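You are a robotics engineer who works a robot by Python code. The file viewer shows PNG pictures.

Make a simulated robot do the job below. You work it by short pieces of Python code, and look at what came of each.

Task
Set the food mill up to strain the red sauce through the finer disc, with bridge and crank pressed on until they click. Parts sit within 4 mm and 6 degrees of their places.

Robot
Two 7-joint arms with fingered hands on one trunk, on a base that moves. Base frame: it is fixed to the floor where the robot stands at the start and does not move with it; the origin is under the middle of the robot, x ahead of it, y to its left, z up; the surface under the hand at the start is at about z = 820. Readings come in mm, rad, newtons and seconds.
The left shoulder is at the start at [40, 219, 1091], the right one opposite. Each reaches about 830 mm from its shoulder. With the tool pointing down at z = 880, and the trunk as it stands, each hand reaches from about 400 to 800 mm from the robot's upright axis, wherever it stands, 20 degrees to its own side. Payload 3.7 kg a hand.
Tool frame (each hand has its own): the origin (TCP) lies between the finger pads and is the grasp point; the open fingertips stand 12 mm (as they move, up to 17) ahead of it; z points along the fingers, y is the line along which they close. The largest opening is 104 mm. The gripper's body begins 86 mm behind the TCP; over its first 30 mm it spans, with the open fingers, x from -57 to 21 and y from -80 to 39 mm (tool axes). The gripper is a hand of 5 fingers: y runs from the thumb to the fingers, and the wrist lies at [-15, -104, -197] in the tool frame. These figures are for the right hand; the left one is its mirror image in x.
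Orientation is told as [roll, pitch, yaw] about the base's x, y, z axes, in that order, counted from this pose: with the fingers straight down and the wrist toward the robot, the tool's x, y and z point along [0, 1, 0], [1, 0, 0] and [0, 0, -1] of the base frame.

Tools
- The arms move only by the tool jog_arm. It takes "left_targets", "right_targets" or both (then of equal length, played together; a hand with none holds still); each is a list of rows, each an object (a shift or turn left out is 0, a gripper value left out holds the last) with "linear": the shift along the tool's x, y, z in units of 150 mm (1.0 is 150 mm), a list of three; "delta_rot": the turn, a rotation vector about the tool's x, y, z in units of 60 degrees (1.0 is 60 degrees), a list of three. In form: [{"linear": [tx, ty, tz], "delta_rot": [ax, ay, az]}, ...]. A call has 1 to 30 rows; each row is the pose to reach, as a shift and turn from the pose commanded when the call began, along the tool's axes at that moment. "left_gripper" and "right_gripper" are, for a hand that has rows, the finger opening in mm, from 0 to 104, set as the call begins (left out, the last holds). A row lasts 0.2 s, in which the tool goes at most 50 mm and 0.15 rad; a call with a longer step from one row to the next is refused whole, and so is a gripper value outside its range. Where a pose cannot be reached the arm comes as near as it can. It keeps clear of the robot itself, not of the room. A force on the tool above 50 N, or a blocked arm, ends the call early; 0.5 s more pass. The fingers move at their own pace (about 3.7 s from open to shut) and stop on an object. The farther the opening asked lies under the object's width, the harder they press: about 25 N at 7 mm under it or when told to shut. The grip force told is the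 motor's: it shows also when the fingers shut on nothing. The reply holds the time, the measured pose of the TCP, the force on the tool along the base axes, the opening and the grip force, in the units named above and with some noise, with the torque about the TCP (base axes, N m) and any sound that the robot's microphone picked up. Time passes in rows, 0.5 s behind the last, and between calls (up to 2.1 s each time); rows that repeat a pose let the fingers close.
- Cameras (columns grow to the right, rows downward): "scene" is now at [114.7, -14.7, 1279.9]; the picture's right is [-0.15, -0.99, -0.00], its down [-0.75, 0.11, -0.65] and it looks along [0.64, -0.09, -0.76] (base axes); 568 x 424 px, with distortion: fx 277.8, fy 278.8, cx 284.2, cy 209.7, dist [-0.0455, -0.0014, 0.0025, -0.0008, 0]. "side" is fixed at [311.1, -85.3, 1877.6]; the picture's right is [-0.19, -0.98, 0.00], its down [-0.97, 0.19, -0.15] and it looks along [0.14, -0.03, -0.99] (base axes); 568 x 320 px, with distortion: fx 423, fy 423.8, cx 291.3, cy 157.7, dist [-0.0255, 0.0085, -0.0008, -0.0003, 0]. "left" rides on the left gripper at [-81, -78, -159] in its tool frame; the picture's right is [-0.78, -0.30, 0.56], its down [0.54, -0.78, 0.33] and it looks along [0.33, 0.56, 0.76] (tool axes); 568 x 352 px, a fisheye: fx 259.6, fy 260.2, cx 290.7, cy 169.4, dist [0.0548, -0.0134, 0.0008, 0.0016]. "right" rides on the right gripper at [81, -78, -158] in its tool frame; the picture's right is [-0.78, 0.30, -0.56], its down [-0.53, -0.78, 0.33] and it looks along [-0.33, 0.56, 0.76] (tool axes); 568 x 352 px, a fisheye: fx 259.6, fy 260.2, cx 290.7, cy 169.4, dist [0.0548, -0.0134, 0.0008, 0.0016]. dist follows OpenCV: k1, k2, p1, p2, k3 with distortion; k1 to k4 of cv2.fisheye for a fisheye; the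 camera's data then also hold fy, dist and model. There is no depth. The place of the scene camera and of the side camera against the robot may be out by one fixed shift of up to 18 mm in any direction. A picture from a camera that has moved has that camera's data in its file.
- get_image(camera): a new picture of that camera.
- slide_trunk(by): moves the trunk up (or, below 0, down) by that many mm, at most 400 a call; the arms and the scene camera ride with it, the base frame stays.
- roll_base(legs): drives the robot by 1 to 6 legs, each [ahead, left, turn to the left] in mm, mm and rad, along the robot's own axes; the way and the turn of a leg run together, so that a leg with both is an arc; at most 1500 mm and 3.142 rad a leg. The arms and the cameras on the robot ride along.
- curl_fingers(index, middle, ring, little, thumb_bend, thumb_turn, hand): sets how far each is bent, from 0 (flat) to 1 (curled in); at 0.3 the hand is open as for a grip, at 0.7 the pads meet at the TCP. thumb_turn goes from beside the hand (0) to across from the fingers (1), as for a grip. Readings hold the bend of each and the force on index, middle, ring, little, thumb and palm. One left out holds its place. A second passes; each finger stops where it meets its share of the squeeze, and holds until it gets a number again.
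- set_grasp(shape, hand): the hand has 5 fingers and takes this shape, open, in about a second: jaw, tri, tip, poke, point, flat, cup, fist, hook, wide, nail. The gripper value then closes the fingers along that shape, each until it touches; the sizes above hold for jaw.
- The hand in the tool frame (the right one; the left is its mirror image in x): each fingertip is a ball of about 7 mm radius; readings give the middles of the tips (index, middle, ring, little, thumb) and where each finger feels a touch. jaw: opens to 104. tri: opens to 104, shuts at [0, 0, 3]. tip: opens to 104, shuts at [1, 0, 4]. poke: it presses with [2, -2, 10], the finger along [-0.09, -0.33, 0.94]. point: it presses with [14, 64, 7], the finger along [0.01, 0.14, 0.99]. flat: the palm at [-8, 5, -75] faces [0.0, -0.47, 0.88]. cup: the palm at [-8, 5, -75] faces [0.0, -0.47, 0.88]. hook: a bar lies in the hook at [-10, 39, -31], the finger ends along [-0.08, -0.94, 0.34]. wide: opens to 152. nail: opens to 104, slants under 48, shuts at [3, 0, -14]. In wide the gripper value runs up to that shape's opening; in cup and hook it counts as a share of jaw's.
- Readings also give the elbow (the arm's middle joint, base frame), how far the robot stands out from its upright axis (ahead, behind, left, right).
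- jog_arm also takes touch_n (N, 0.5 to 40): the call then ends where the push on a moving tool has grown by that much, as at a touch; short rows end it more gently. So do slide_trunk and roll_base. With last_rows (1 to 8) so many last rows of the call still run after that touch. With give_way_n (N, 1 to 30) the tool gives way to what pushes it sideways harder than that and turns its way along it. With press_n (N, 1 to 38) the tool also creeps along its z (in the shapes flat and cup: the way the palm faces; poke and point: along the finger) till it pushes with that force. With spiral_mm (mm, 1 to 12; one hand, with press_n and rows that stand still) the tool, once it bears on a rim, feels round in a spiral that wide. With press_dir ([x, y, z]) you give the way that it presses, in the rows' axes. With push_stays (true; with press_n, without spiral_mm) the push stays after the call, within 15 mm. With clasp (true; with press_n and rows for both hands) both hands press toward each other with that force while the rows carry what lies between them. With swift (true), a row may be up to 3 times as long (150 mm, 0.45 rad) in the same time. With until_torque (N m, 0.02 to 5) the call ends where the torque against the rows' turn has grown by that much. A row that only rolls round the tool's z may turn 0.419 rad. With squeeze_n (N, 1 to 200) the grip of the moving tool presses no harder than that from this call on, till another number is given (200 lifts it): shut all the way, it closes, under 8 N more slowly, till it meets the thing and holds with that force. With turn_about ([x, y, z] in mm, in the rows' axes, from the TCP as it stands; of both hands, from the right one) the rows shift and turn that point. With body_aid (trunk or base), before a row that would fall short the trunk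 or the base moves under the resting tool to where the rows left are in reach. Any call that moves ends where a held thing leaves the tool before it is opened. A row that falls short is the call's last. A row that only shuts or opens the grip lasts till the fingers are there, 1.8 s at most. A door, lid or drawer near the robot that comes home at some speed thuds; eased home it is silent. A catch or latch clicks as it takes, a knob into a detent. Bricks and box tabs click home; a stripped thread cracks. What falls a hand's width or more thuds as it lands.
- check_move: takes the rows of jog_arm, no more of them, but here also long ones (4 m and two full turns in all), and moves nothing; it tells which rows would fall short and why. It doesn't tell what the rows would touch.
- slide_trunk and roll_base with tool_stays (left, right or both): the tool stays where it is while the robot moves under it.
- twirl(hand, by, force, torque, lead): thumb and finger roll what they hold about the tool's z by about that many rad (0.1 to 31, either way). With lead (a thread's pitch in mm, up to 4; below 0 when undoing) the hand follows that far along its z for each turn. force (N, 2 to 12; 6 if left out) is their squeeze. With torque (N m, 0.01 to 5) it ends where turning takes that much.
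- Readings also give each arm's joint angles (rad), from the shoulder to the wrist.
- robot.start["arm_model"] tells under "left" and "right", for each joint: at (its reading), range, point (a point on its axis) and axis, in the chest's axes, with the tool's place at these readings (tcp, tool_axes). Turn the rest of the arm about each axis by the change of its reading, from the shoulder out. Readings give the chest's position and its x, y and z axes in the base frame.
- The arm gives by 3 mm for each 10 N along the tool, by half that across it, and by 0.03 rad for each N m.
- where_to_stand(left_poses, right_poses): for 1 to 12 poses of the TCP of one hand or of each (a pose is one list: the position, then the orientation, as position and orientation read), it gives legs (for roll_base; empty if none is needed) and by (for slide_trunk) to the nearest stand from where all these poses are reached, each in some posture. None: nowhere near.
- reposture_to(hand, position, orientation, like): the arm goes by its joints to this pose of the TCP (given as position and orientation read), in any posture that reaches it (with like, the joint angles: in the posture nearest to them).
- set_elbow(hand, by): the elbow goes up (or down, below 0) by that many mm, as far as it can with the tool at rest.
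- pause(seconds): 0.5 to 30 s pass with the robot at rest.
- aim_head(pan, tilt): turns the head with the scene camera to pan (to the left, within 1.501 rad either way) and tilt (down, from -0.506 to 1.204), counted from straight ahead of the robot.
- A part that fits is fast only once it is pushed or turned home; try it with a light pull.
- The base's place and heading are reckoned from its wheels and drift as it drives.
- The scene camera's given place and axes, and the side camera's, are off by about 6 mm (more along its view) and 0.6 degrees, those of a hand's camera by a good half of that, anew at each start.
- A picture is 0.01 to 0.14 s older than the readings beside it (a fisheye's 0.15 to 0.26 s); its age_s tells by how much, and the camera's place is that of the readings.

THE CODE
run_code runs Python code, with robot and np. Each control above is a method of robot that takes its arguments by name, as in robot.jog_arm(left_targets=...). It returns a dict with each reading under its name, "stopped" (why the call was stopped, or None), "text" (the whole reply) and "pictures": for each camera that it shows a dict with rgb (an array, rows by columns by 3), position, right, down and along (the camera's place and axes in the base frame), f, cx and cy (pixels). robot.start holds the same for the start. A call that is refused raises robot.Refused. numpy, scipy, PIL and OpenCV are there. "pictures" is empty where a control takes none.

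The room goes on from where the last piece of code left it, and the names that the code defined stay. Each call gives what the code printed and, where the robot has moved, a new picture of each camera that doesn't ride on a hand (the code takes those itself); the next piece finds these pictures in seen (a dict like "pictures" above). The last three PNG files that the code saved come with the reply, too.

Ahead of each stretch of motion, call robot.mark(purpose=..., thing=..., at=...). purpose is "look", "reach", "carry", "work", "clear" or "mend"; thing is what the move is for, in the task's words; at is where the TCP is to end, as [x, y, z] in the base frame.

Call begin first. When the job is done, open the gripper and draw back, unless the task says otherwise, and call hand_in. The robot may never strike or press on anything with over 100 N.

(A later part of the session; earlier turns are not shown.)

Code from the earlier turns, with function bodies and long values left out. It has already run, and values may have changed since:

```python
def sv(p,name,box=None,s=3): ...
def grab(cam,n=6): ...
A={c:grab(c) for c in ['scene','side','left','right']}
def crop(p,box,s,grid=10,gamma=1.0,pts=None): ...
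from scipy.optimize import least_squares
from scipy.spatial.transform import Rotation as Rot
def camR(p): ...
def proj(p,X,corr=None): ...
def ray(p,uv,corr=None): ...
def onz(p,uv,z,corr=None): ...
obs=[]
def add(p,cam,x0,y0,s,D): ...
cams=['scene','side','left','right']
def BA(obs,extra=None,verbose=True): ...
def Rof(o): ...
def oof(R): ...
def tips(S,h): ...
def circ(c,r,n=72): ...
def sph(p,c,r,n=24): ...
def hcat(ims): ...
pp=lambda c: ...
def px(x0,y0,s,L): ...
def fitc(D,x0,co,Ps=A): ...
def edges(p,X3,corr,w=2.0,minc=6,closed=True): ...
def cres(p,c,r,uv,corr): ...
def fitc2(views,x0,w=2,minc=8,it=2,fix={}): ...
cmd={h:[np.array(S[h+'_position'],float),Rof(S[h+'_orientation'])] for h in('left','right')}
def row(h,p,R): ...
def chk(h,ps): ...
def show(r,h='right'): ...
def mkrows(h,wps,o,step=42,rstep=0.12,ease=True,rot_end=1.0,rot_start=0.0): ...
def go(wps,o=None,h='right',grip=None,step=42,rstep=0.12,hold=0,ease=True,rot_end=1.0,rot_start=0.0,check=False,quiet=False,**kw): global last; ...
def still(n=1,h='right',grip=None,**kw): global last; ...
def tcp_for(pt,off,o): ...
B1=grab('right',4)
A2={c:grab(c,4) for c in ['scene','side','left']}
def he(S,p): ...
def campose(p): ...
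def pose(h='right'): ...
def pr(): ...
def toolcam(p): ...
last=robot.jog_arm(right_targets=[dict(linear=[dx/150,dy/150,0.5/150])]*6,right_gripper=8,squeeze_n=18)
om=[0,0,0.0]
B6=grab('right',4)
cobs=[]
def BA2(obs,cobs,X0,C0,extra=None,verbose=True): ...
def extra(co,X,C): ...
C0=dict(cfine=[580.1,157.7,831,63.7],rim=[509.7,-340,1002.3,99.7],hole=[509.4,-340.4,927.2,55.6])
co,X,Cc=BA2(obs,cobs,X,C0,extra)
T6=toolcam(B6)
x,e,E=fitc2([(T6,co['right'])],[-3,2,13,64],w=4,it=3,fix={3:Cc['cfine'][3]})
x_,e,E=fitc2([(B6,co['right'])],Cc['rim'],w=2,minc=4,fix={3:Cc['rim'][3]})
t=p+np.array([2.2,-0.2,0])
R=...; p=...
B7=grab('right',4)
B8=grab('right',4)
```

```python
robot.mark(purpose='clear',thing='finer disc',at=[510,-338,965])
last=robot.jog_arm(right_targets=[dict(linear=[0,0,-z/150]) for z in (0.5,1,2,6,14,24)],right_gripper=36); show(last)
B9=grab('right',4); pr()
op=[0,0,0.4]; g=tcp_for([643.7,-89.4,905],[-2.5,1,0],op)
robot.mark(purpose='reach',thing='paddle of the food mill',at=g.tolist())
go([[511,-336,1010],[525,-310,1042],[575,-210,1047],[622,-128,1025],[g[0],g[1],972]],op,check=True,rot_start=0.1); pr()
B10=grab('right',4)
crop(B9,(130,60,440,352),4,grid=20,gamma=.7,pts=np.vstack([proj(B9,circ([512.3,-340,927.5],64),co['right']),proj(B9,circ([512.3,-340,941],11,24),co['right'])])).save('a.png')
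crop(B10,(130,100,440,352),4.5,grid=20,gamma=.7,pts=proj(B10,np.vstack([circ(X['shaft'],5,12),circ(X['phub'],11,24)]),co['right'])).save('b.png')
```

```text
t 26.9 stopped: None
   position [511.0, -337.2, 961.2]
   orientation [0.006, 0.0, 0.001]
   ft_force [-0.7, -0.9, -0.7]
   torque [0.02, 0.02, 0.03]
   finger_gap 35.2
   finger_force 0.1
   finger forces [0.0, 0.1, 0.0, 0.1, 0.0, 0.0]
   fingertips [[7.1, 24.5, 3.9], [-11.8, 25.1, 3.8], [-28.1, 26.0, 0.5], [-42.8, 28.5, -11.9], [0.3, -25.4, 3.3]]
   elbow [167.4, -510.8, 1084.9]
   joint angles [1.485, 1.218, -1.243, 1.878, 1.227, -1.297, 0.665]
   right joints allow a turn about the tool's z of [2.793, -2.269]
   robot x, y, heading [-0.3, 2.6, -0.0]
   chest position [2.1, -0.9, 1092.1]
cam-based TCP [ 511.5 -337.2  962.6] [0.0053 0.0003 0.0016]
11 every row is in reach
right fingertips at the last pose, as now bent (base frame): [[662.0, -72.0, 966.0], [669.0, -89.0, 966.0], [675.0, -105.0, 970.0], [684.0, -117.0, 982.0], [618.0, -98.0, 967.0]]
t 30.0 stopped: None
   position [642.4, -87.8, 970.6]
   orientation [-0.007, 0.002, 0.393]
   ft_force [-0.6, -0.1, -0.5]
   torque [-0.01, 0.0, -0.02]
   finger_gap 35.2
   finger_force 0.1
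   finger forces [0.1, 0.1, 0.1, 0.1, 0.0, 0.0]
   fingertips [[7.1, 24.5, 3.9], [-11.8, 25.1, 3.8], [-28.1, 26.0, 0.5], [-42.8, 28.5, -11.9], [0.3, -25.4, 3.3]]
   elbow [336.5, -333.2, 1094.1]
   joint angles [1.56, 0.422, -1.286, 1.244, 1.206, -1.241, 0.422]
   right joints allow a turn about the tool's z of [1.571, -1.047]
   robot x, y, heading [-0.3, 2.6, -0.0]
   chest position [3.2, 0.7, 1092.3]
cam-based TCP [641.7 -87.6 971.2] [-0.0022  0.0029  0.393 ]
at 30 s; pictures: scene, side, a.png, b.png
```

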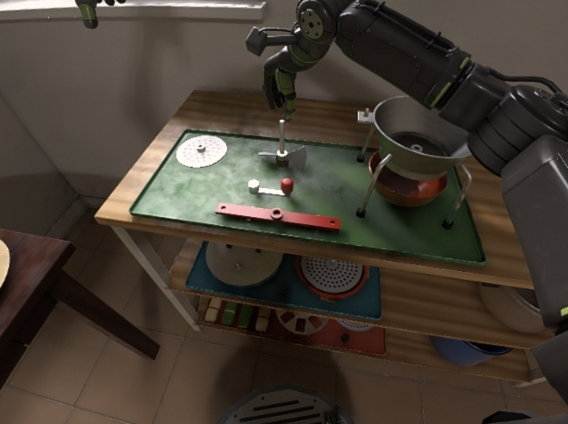

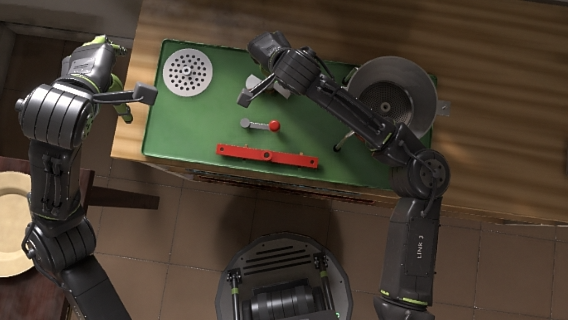

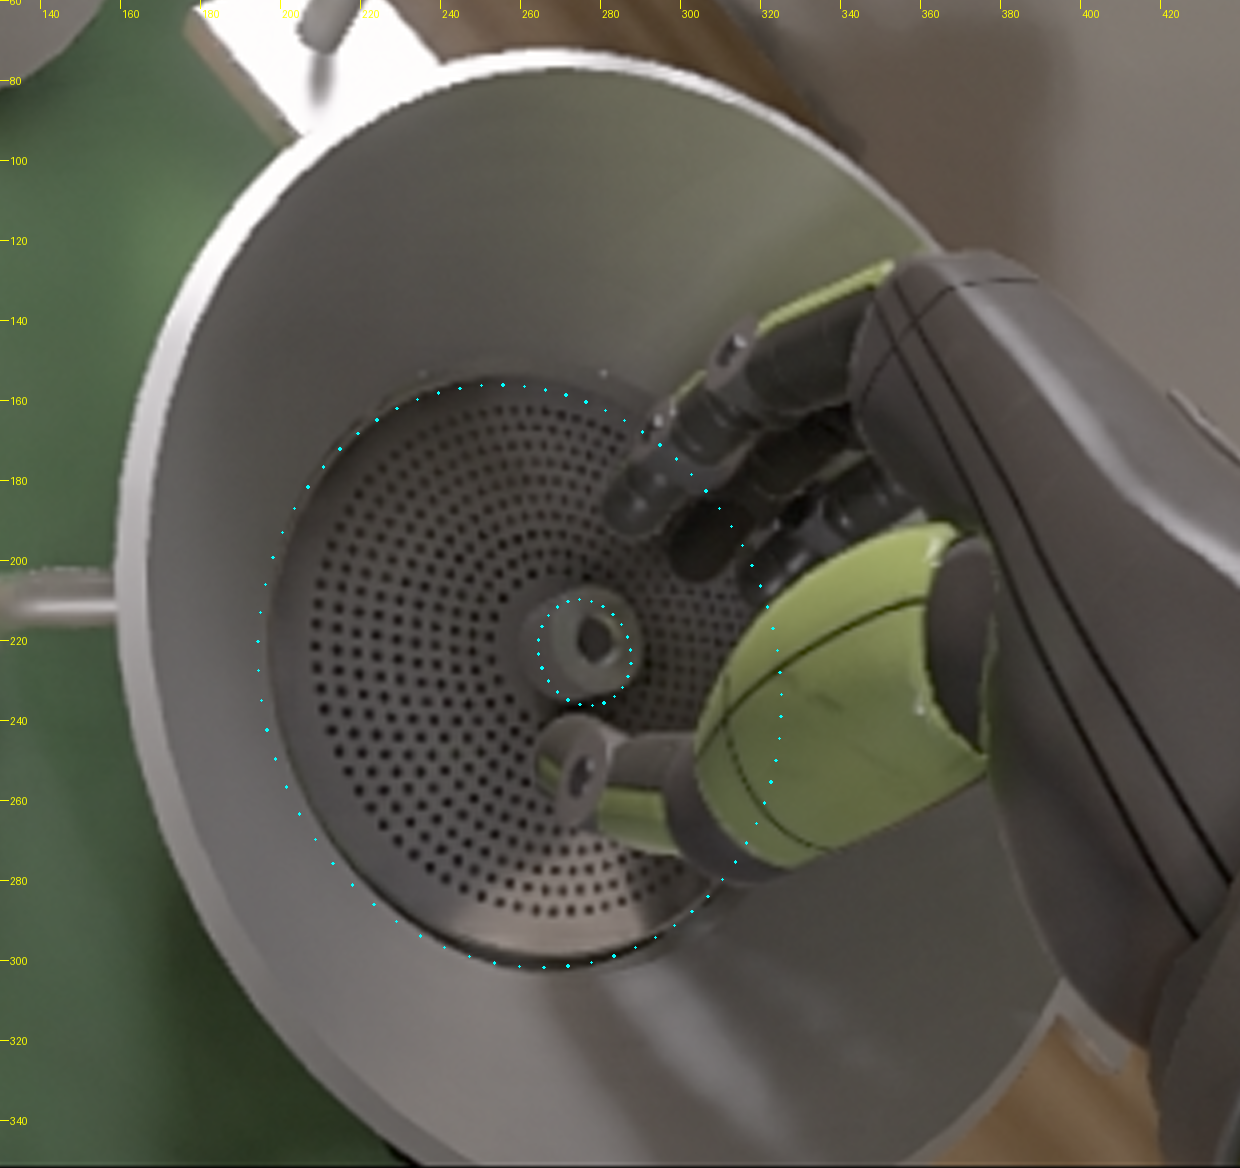

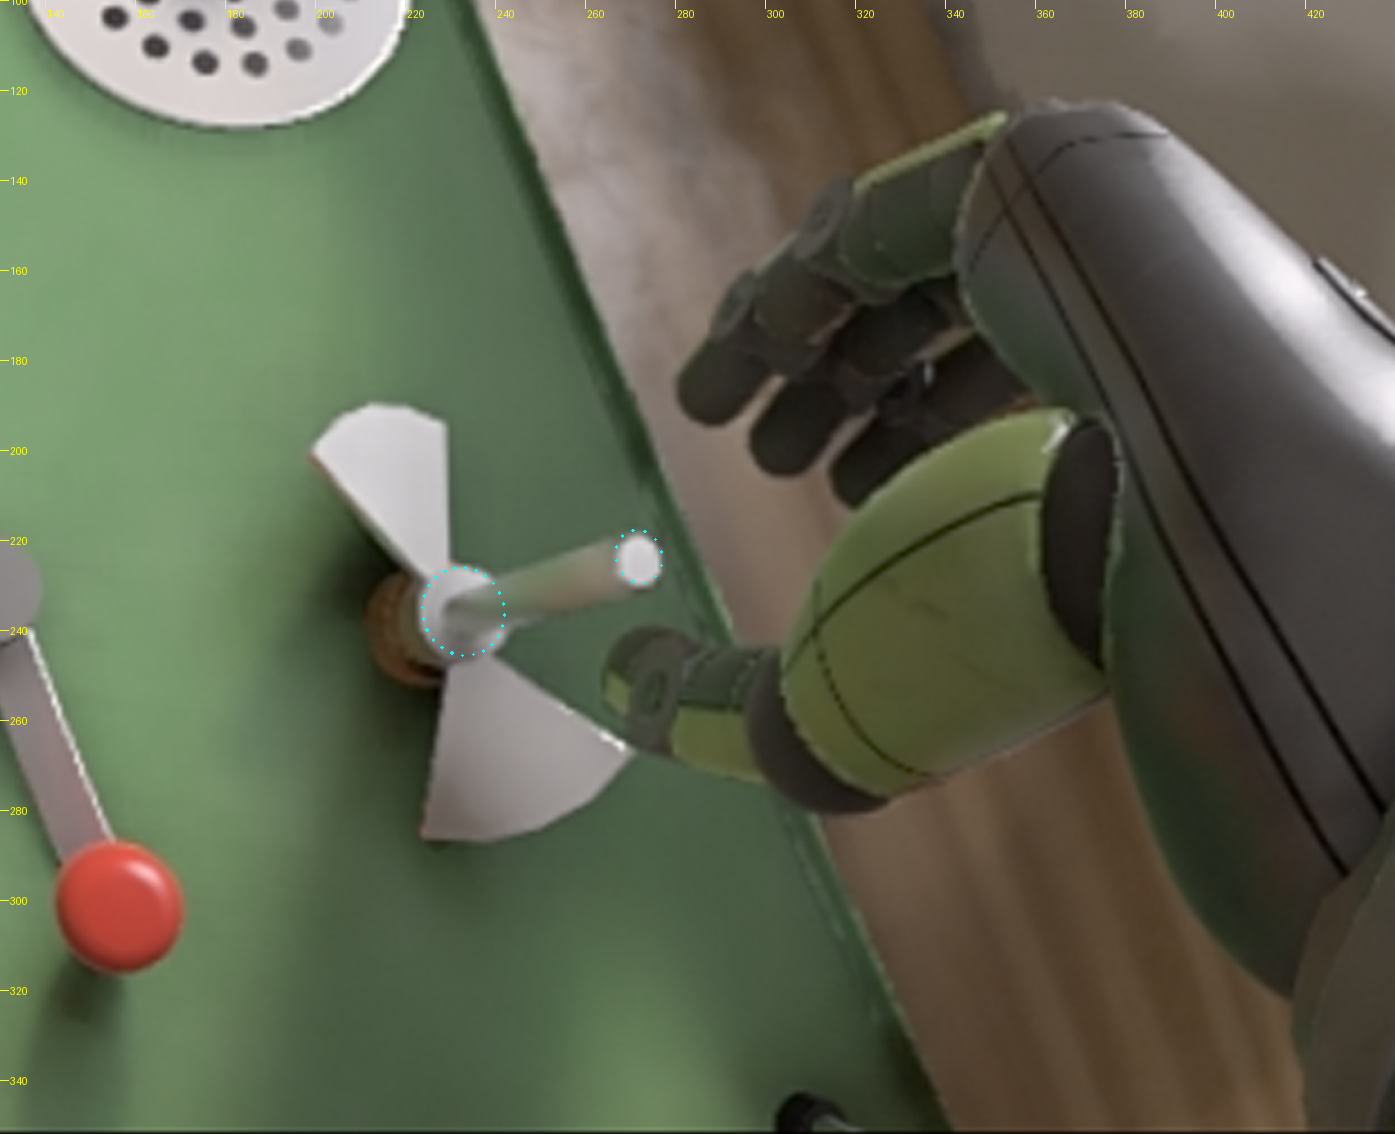

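```python
g=tcp_for([643.7,-89.6,912],[-2.3,1.5,0],op)
robot.mark(purpose='reach',thing='paddle of the food mill',at=g.tolist())
go([g],op,step=18,grip=26); pr()
B11=grab('right',3)
crop(B11,(160,130,400,330),5,grid=20,gamma=.7,pts=proj(B11,np.vstack([circ(X['shaft'],5,12),circ(X['phub'],11,24)]),co['right'])).save('b.png')
```

```text
t 31.5 stopped: None
   position [640.9, -88.1, 910.2]
   orientation [0.002, -0.002, 0.401]
   ft_force [-0.3, -0.7, 0.5]
   torque [0.02, -0.02, 0.03]
   finger_gap 25.6
   finger_force 0.1
   finger forces [0.0, 0.0, 0.0, 0.0, 0.0, 0.0]
   fingertips [[5.8, 19.4, 4.4], [-11.1, 19.6, 3.7], [-27.8, 19.5, 0.5], [-43.0, 22.1, -12.0], [0.9, -20.7, 2.3]]
   elbow [331.6, -337.8, 1062.2]
   joint angles [1.45, 0.447, -1.306, 1.281, 1.138, -1.145, 0.442]
   right joints allow a turn about the tool's z of [1.745, -1.047]
   robot x, y, heading [-0.3, 2.6, -0.0]
   chest position [3.2, 0.6, 1092.3]
cam-based TCP [641.3 -88.4 912.2] [ 0.0024 -0.0021  0.4016]
at 32 s; pictures: scene, side, b.png
```

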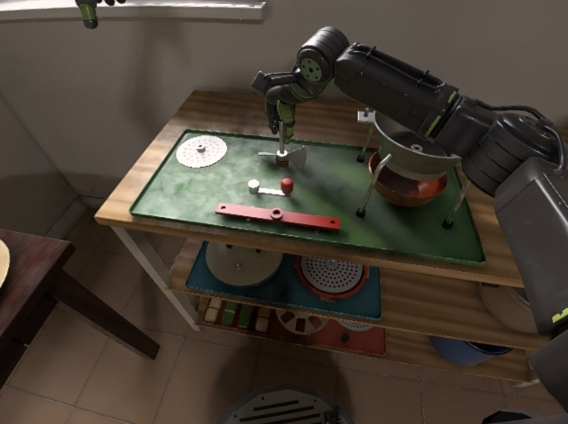

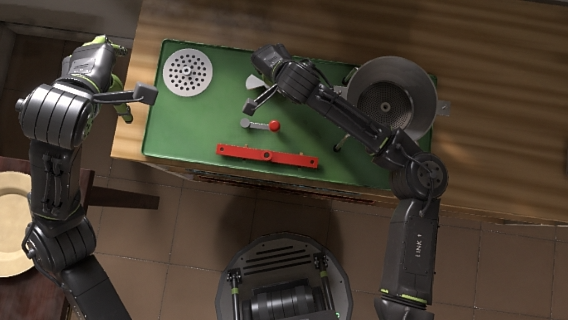

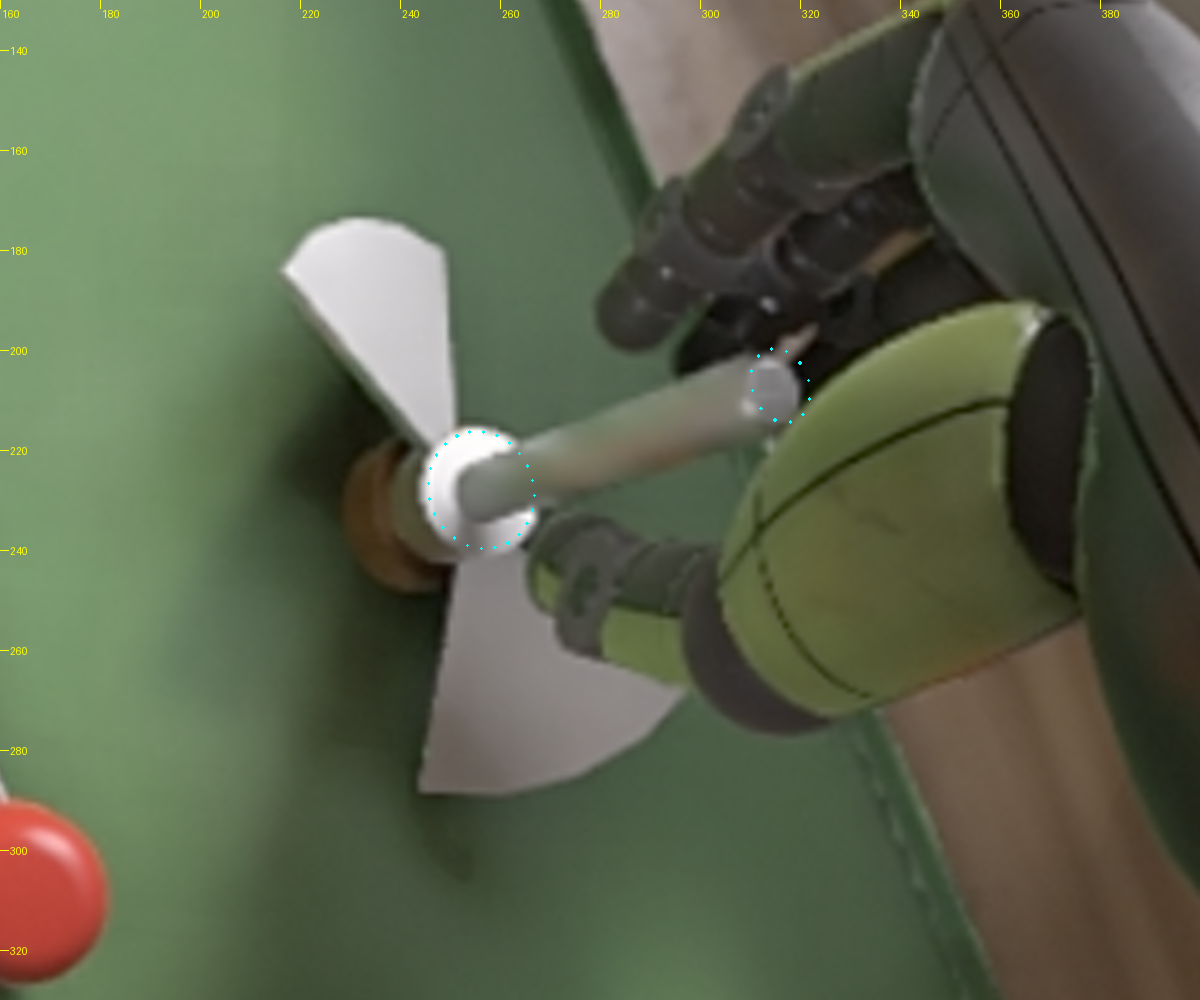

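```python
still(2,grip=0,squeeze_n=18); pr()
B12=grab('right',3)
crop(B12,(160,130,400,330),5,grid=20,gamma=.7,pts=proj(B12,np.vstack([circ(X['shaft'],5,12),circ(X['phub'],11,24)]),co['right'])).save('b.png')
```

```text
t 33.4 stopped: None
   position [641.0, -88.2, 910.3]
   orientation [0.002, -0.004, 0.401]
   ft_force [0.6, -0.3, -0.3]
   torque [-0.03, -0.06, 0.02]
   finger_gap 1.6
   finger_force 17.9
   finger forces [10.8, 13.0, 0.1, 0.1, 13.4, 0.0]
   fingertips [[7.2, 3.4, 2.0], [-12.2, 11.1, 5.2], [-27.7, 3.4, 0.7], [-43.5, 6.2, -12.1], [0.2, -5.2, 2.0]]
   elbow [331.6, -337.8, 1062.2]
   joint angles [1.45, 0.447, -1.306, 1.283, 1.136, -1.145, 0.442]
   right_mean force [0.1, -0.13, -0.2]
   right_touch [[3.5, 3.7, 2.3], [-7.9, 8.8, 4.9], None, None, [0.1, 0.1, 2.0]]
   right joints allow a turn about the tool's z of [1.745, -1.047]
   robot x, y, heading [-0.3, 2.6, -0.0]
   chest position [3.2, 0.5, 1092.3]
cam-based TCP [641.4 -88.4 912.2] [ 0.0017 -0.0031  0.4017]
at 33 s; pictures: scene, side, b.png
```

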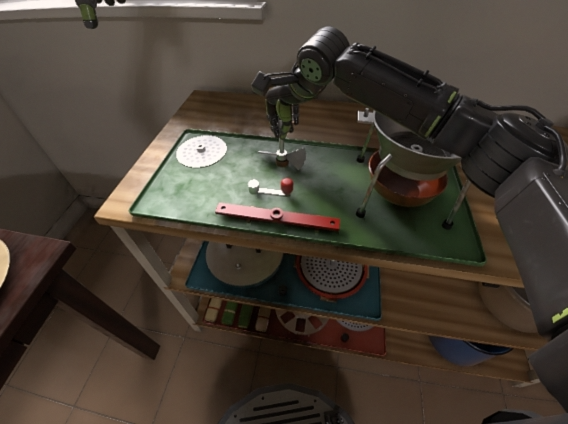

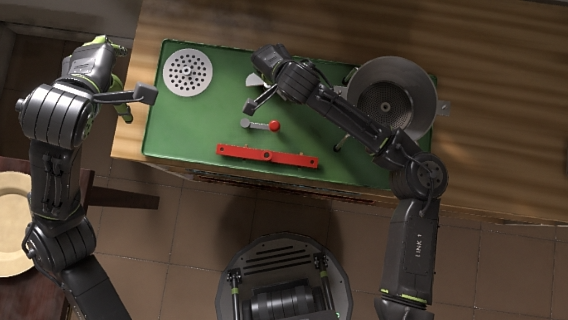

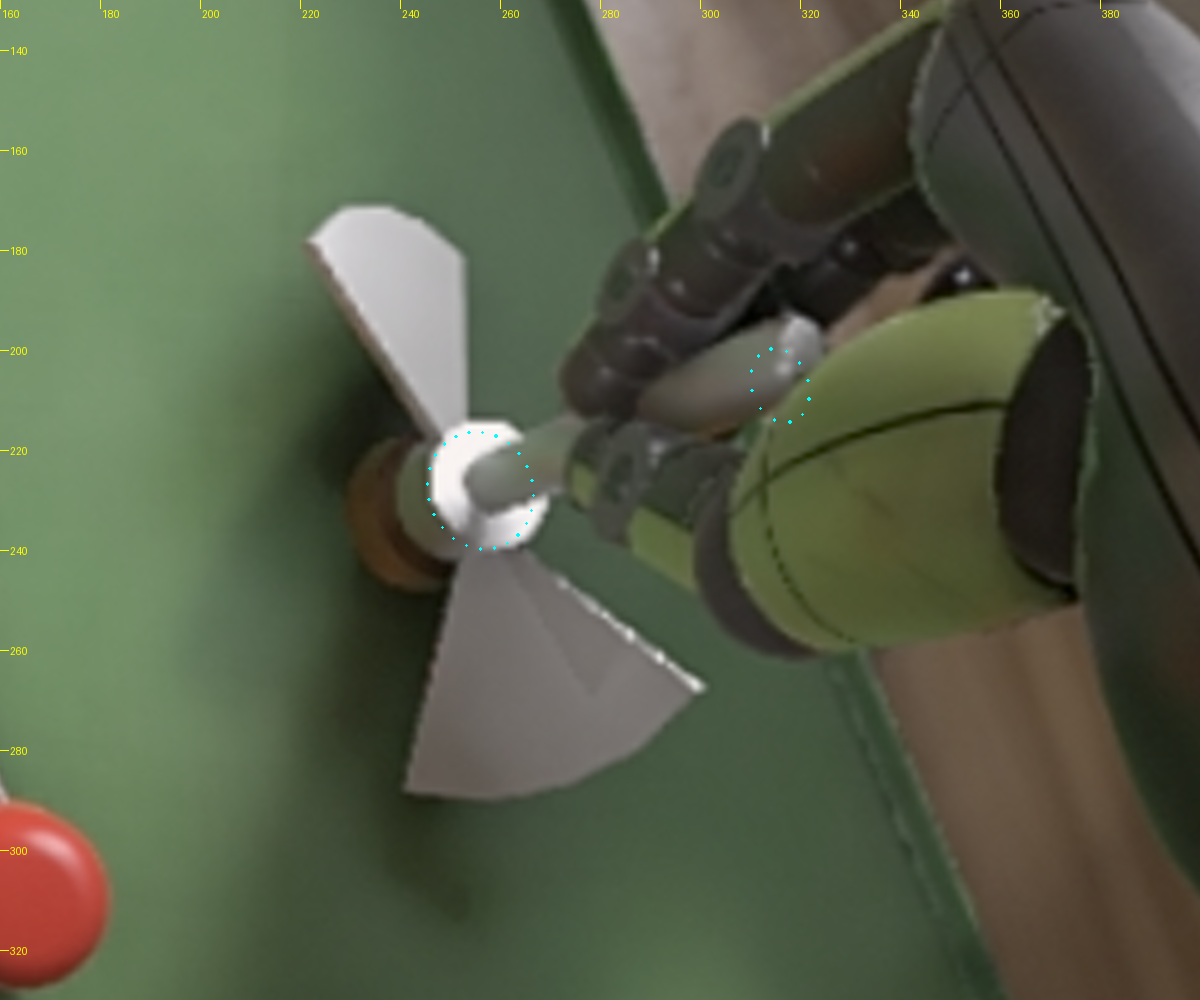

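```python
robot.mark(purpose='carry',thing='paddle of the food mill',at=[510,-338,1010])
p,R=pose(); cmd['right']=[p,R]
last=robot.jog_arm(right_targets=[row('right',p+[0,0,z],R) for z in (4,10,18,30,50,75,95,105)]); show(last); pr()
B13={c:grab(c,4) for c in cams}; S13=last
crop(B13['right'],(190,150,350,310),8,gamma=.7).save('a.png')
hcat([crop(B13['scene'],(240,55,325,145),9,gamma=.7),crop(B13['left'],(470,90,568,185),8,gamma=.7)]).save('b.png')
```

```text
t 35.4 stopped: None
   position [642.1, -87.7, 1017.2]
   orientation [0.002, -0.004, 0.401]
   ft_force [-0.6, 0.4, -0.7]
   torque [0.0, -0.03, 0.0]
   finger_gap 1.3
   finger_force 18.1
   finger forces [0.0, 12.3, 0.1, 0.1, 0.1, 0.0]
   fingertips [[7.2, 3.3, 1.6], [-11.3, 14.7, 5.6], [-27.7, 3.4, 0.7], [-43.7, 4.6, -12.1], [-1.0, -2.7, 0.8]]
   elbow [340.5, -323.3, 1117.5]
   joint angles [1.635, 0.398, -1.244, 1.189, 1.255, -1.311, 0.375]
   right_touch [None, [-7.5, 11.7, 4.9], None, None, None]
   right joints allow a turn about the tool's z of [1.571, -0.873]
   robot x, y, heading [-0.3, 2.6, -0.0]
   chest position [3.7, 0.3, 1091.9]
cam-based TCP [ 641.8  -87.1 1018.7] [ 0.0034 -0.0031  0.4007]
at 35 s; pictures: scene, side, a.png, b.png
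```

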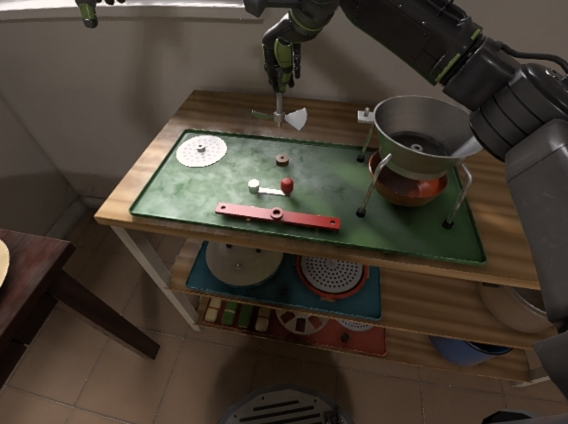

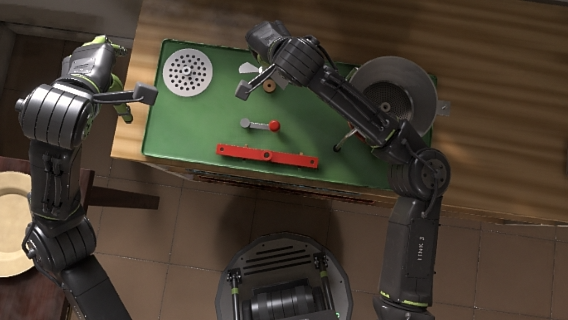

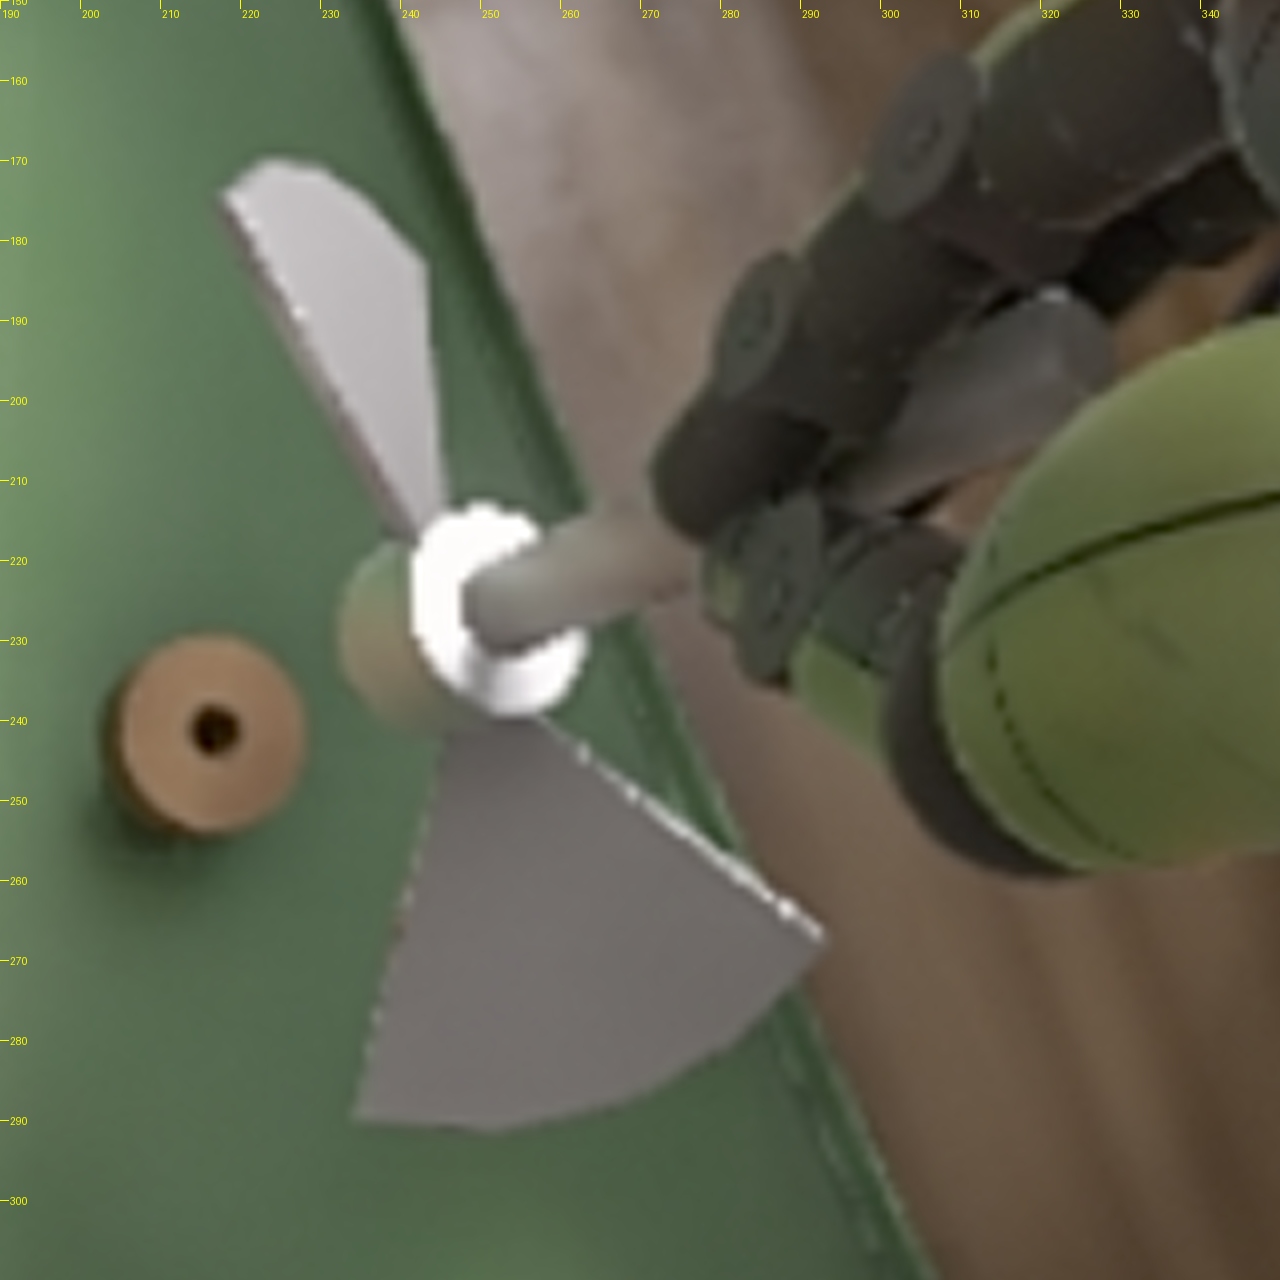

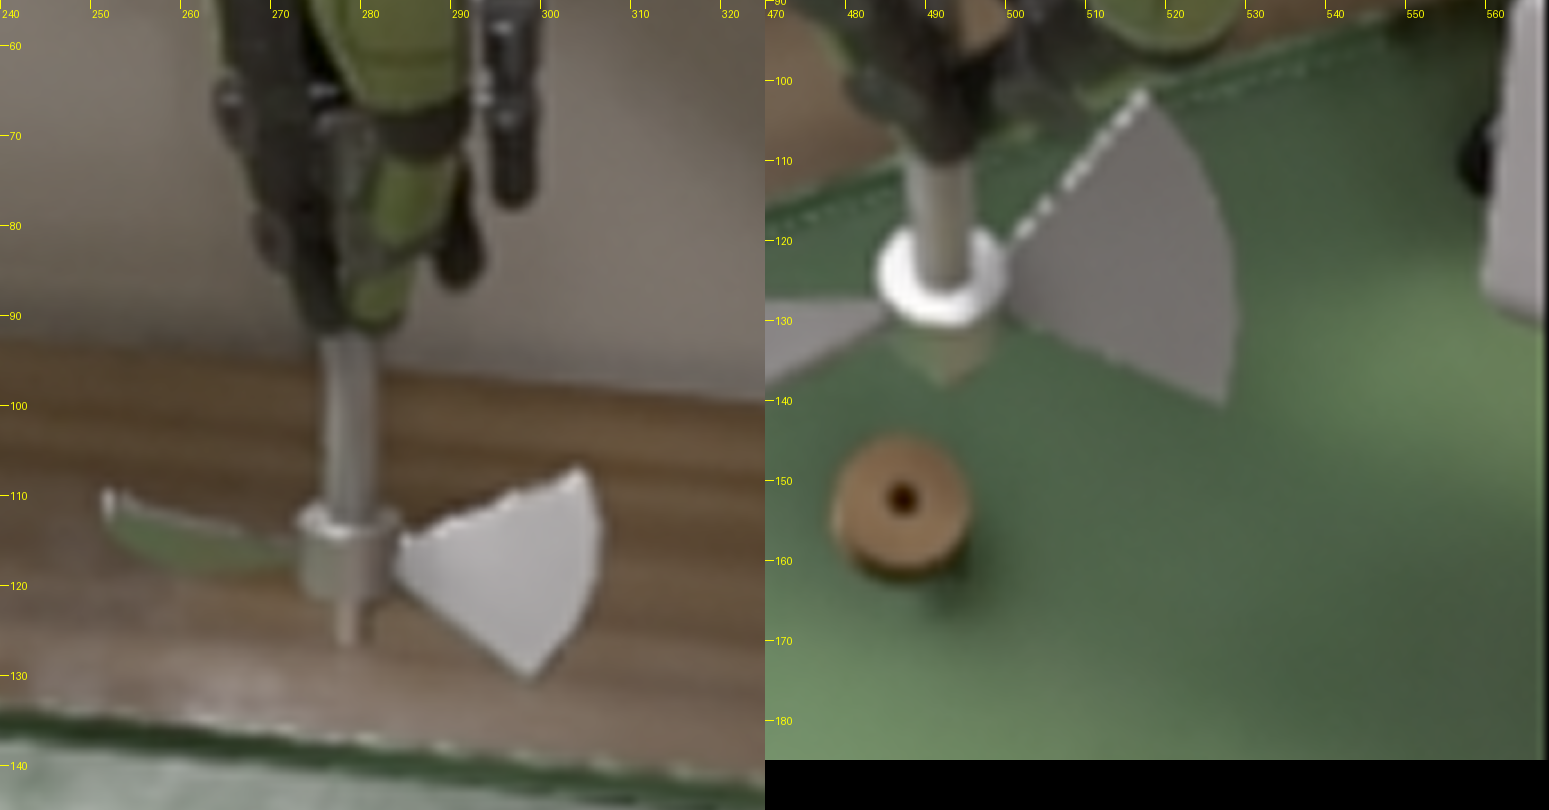

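```python
add(B11,'right',160,130,5,dict(Ln=(283,270),Lf=(445,250),Rn=(418,792),phub=(480,490),shaft=(772,390)))
add(B10,'right',130,100,4.5,dict(Ln=(310,456),Lf=(447,423),Rn=(421,838),Rf=(632,750),phub=(463,612),shaft=(639,560)))
for Bq in (B9,B8):
    x_,e,E=fitc2([(Bq,co['right'])],Cc['rim'],w=4,minc=6,it=3,fix={3:100}); print('rim',x_.round(1),e)
    cobs.append((Bq,'right','rim',edges(Bq,circ(x_[:3],100,60),co['right'],1.2,6)[0]))
co,X,Cc=BA2(obs,cobs,X,Cc,extra)
PM={k:X[k]-X['phub'] for k in ['Ln','Lf','Rn','Rf','phub','shaft']}; PM['shaft'][:2]=0
print(PM)
def pfit(M,views,x0):
    def f(x):
        Rm=Rot.from_rotvec(x[3:]); r=[]
        for p,cr,D,w in views:
            r.append(((proj(p,x[:3]+Rm.apply([M[k] for k in D]),cr)-np.array(list(D.values())))*w).ravel())
        return np.concatenate(r)
    s=least_squares(f,x0,loss='soft_l1'); return s.x[:3],Rot.from_rotvec(s.x[3:]).as_matrix(),s.fun.round(1)
def pxd(x0,y0,s,**D): return {k:np.array(v)/s+[x0,y0] for k,v in D.items()}
vr=(B13['right'],co['right'],pxd(190,150,8,Ln=(220,195),Lf=(428,262),Rn=(353,1119),Rf=(826,937),phub=(499,610),shaft=(1072,345)),1)
vs=(B13['scene'],co['scene'],pxd(240,55,9,Ln=(106,490),Rf=(583,467),Rn=(530,683),phub=(349,518)),1)
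vl=(B13['left'],co['left'],pxd(470-765/8,90,8,Rf=(1143,88),Rn=(1228,406),phub=(941,272)),1)
p,R=pose()
for v in ([vr],[vr,vs,vl]):
    c,Rm,res=pfit(PM,v,[640,-90,960,0,0,0]); print(c.round(1),Rm[:,2].round(3),'tool:',((c-p)@R).round(1),(Rm[:,2]@R).round(3),res)
for L in (24,27,30,33): print(L,((proj(B13['scene'],c-L*Rm[:,2],co['scene'])-[240,55])*9).round(),((proj(B13['left'],c-L*Rm[:,2],co['left'])-[470-765/8,90])*8).round())
```

```text
rim [ 513.8 -340.7 1001.1  100. ] 0.2653895483182225
rim [ 511.5 -342.3  998.3  100. ] 0.21441851855262822
scene [5.4 0.7 3. ] [ 0.37  0.17 -0.32]
side [-0.2  4.4  0.2] [ 0.38 -0.01  0.6 ]
left [ 1.4 -0.4  5.9] [0.09 0.05 0.26]
right [ 0.3  0.3 -1.3] [-0.14  0.04  0.02]
[('scene', array([0., 0., 0.])), ('right', array([ 0. , -0.2, -0. ])), ('left', array([ 0.3, -0.1,  0.2])), ('side', array([-0.,  0.,  0.])), ('right', array([ 1.5,  0.8, -0.7])), ('right', array([-0.4,  0. ,  0.9])), ('right', array([ 0.8, -0.3, -0.9])), ('right', array([ 0.2, -0.3,  0. ])), ('right', array([-1.3,  1.9,  0.8])), ('right', array([-0.6, -1.2, -0.2]))]
Lf [683.8 -51.6 833.4] [0.3, 0.1, 0.2, 0.1]
Ln [634.9 -35.7 864.9] [0.5, 0.4, 0.3, 0.3, 0.4, 0.6]
Rf [ 652.1 -145.5  862.6] [0.1, 0.1, 0.3, 0.8, 0.2, 0.6]
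Rn [ 602.6 -129.4  832.2] [0.3, 0.2, 0.2, 0.1, 0.1, 0.1, 0.1]
bC [468.4 -53.2 849.7] [0.3, 0.1, 0.1, 0.1, 0.3]
bL [503.9  53.3 841.5] [0.1, 0.1, 0.0, 0.2]
bR [ 432.  -160.4  841.5] [0.0, 0.2, 0.1, 0.1]
bfl [520.2  62.7 841.4] [0.2, 0.2, 0.1, 0.1]
bfr [ 439.5 -177.8  839.8] [0.1, 0.2, 0.1, 0.1]
bnl [495.4  70.1 840.7] [0.2, 0.1, 0.1, 0.0]
bnr [ 414.7 -169.8  840.6] [0.6, 0.6, 0.4, 0.3]
chub [558.1 -14.5 847.8] [0.2, 0.1, 0.2, 0.3, 0.2]
coarse [720.1 110.1 844.3] [0.2, 0.2, 0.1, 0.0]
efl [ 567.1 -226.3  999.6] [0.2, 0.5, 0.1, 0.2]
enl [ 536.7 -216.5  999.4] [1.0, 0.2, 0.4, 0.1]
enr [ 456.2 -455.1  999.5] [0.2, 0.5]
ffl [ 623.3 -285.5  829.7] [0.1, 0.1]
fine [579.8 157.4 842.2] [0.1, 0.1, 0.2, 0.1, 0.2]
fnl [ 455.4 -228.9  830.3] [0.1, 0.3, 0.2, 0.3]
fnr [ 399.3 -395.8  830.4] [0.2, 0.3, 0.2]
pLb [ 547.8 -234.2  999.6] [0.3, 0.1, 0.2, 0.4]
pLt [ 547.9 -234.2 1014. ] [0.2, 0.2]
pRb [ 475.1 -447.4  999.9] [0.8, 1.1, 0.3]
pRt [ 475.2 -447.1 1013.9] [0.3, 1.1]
phub [643.6 -90.  855.3] [0.2, 0.1, 0.4, 0.2, 0.1, 0.1, 0.2]
shaft [643.4 -90.2 942.9] [0.1, 0.1, 0.2, 0.1, 0.1, 0.4, 0.4]
cfine [579.8 157.4 828.9  63.9]
hole [ 511.3 -341.   924.5   55.7]
rim [ 511.5 -341.   999.7  100. ]
{'Ln': array([-8.71428212, 54.28480476,  9.62183834]), 'Lf': array([ 40.14648621,  38.41422573, -21.90926588]), 'Rn': array([-40.99245365, -39.36901635, -23.0357888 ]), 'Rf': array([  8.43134153, -55.48608112,   7.30743196]), 'phub': array([0., 0., 0.]), 'shaft': array([ 0.        ,  0.        , 87.58730483])}
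[640.7 -83.6 963.2] [ 0.196 -0.033  0.98 ] tool: [ 3.5  0.2 55.5] [-0.103  0.17  -0.98 ] [ 0.4  0.8  0.1 -0.3 -0.4  0.2  0.4 -0.1 -0.9 -0.3  0.1 -0.1]
[640.  -83.5 964. ] [ 0.194 -0.032  0.98 ] tool: [ 3.9 -0.4 54.6] [-0.102  0.169 -0.98 ] [ 0.2  0.8  0.2 -0.2 -0.8  0.7  0.4  0.4 -1.  -0.1  0.2  0.  -0.1  0.5 -0.6  0.5 -0.7 -0.4 -0.6  0.  -0.3 -0.8 -0.5 -0.5 -0.4 -0.6]
24 [[345. 618.]] [[939. 346.]]
27 [[345. 630.]] [[940. 356.]]
30 [[345. 642.]] [[940. 365.]]
33 [[345. 654.]] [[940. 374.]]
at 35 s; pictures: none, as the robot has not moved
```

```python
def level(Rb,ax_tool):
    a=Rb@ax_tool; v=np.cross(a,[0,0,1.]); s=np.linalg.norm(v)
    return Rot.from_rotvec(v/max(s,1e-9)*np.arctan2(s,a[2])).as_matrix()@Rb
ct=(c-p)@R; at=Rm[:,2]@R; tipT=ct-29.5*at; RmT=R.T@Rm
R1=level(Rof([0,0,0.1]),at); print(oof(R1),tipT)
H=np.array([512.3,-340.8])
g=np.r_[H,972]-R1@tipT; print(g)
robot.mark(purpose='carry',thing='paddle of the food mill',at=(g-[0,0,42]).tolist())
go([[627,-112,1090],[582,-195,1124],[528,-300,1120],[g[0]+3,g[1]+5,1095],g],R1,step=34,check=True,rot_end=0.85); pr()
B14={c_:grab(c_,4) for c_ in ['right','scene']}; S14=last
T=toolcam(B14['right'])
crop(B14['right'],(170,140,350,320),7,gamma=.7,pts=np.vstack([proj(T,ct+np.array(list(PM.values()))@RmT.T,co['right']),proj(B14['right'],circ(np.r_[H,942],11,24),co['right'])])).save('a.png')
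crop(B14['scene'],(370,40,500,170),9,gamma=.7).save('b.png')
```

```text
[-0.10356273 -0.16986013  0.10882463] [ 6.86565706 -5.43488717 83.56394947]
[ 503.34192696 -339.95817843 1055.53833347]
14 every row is in reach
right fingertips at the last pose, as now bent (base frame): [[506.0, -335.0, 1051.0], [519.0, -352.0, 1051.0], [509.0, -369.0, 1056.0], [510.0, -383.0, 1070.0], [502.0, -343.0, 1052.0]]
t 38.7 stopped: None
   position [505.5, -343.0, 1053.3]
   orientation [-0.102, -0.161, 0.114]
   ft_force [-0.3, -0.4, -1.5]
   torque [0.01, -0.01, 0.01]
   finger_gap 1.2
   finger_force 17.8
   finger forces [0.1, 12.3, 0.0, 0.1, 0.1, 0.0]
   fingertips [[7.2, 3.3, 1.6], [-11.3, 14.7, 5.6], [-27.7, 3.4, 0.7], [-43.7, 4.6, -12.1], [-2.1, -1.5, 1.4]]
   elbow [156.8, -511.4, 1111.8]
   joint angles [1.642, 1.25, -1.171, 1.936, 1.246, -1.36, 0.532]
   right_touch [None, [-8.6, 12.5, 4.6], None, None, None]
   right joints allow a turn about the tool's z of [2.793, -3.142]
   robot x, y, heading [-0.3, 2.6, -0.0]
   chest position [1.2, -0.7, 1091.8]
cam-based TCP [ 506.4 -343.5 1054.2] [-0.1047 -0.1634  0.1139]
at 39 s; pictures: scene, side, a.png, b.png
```

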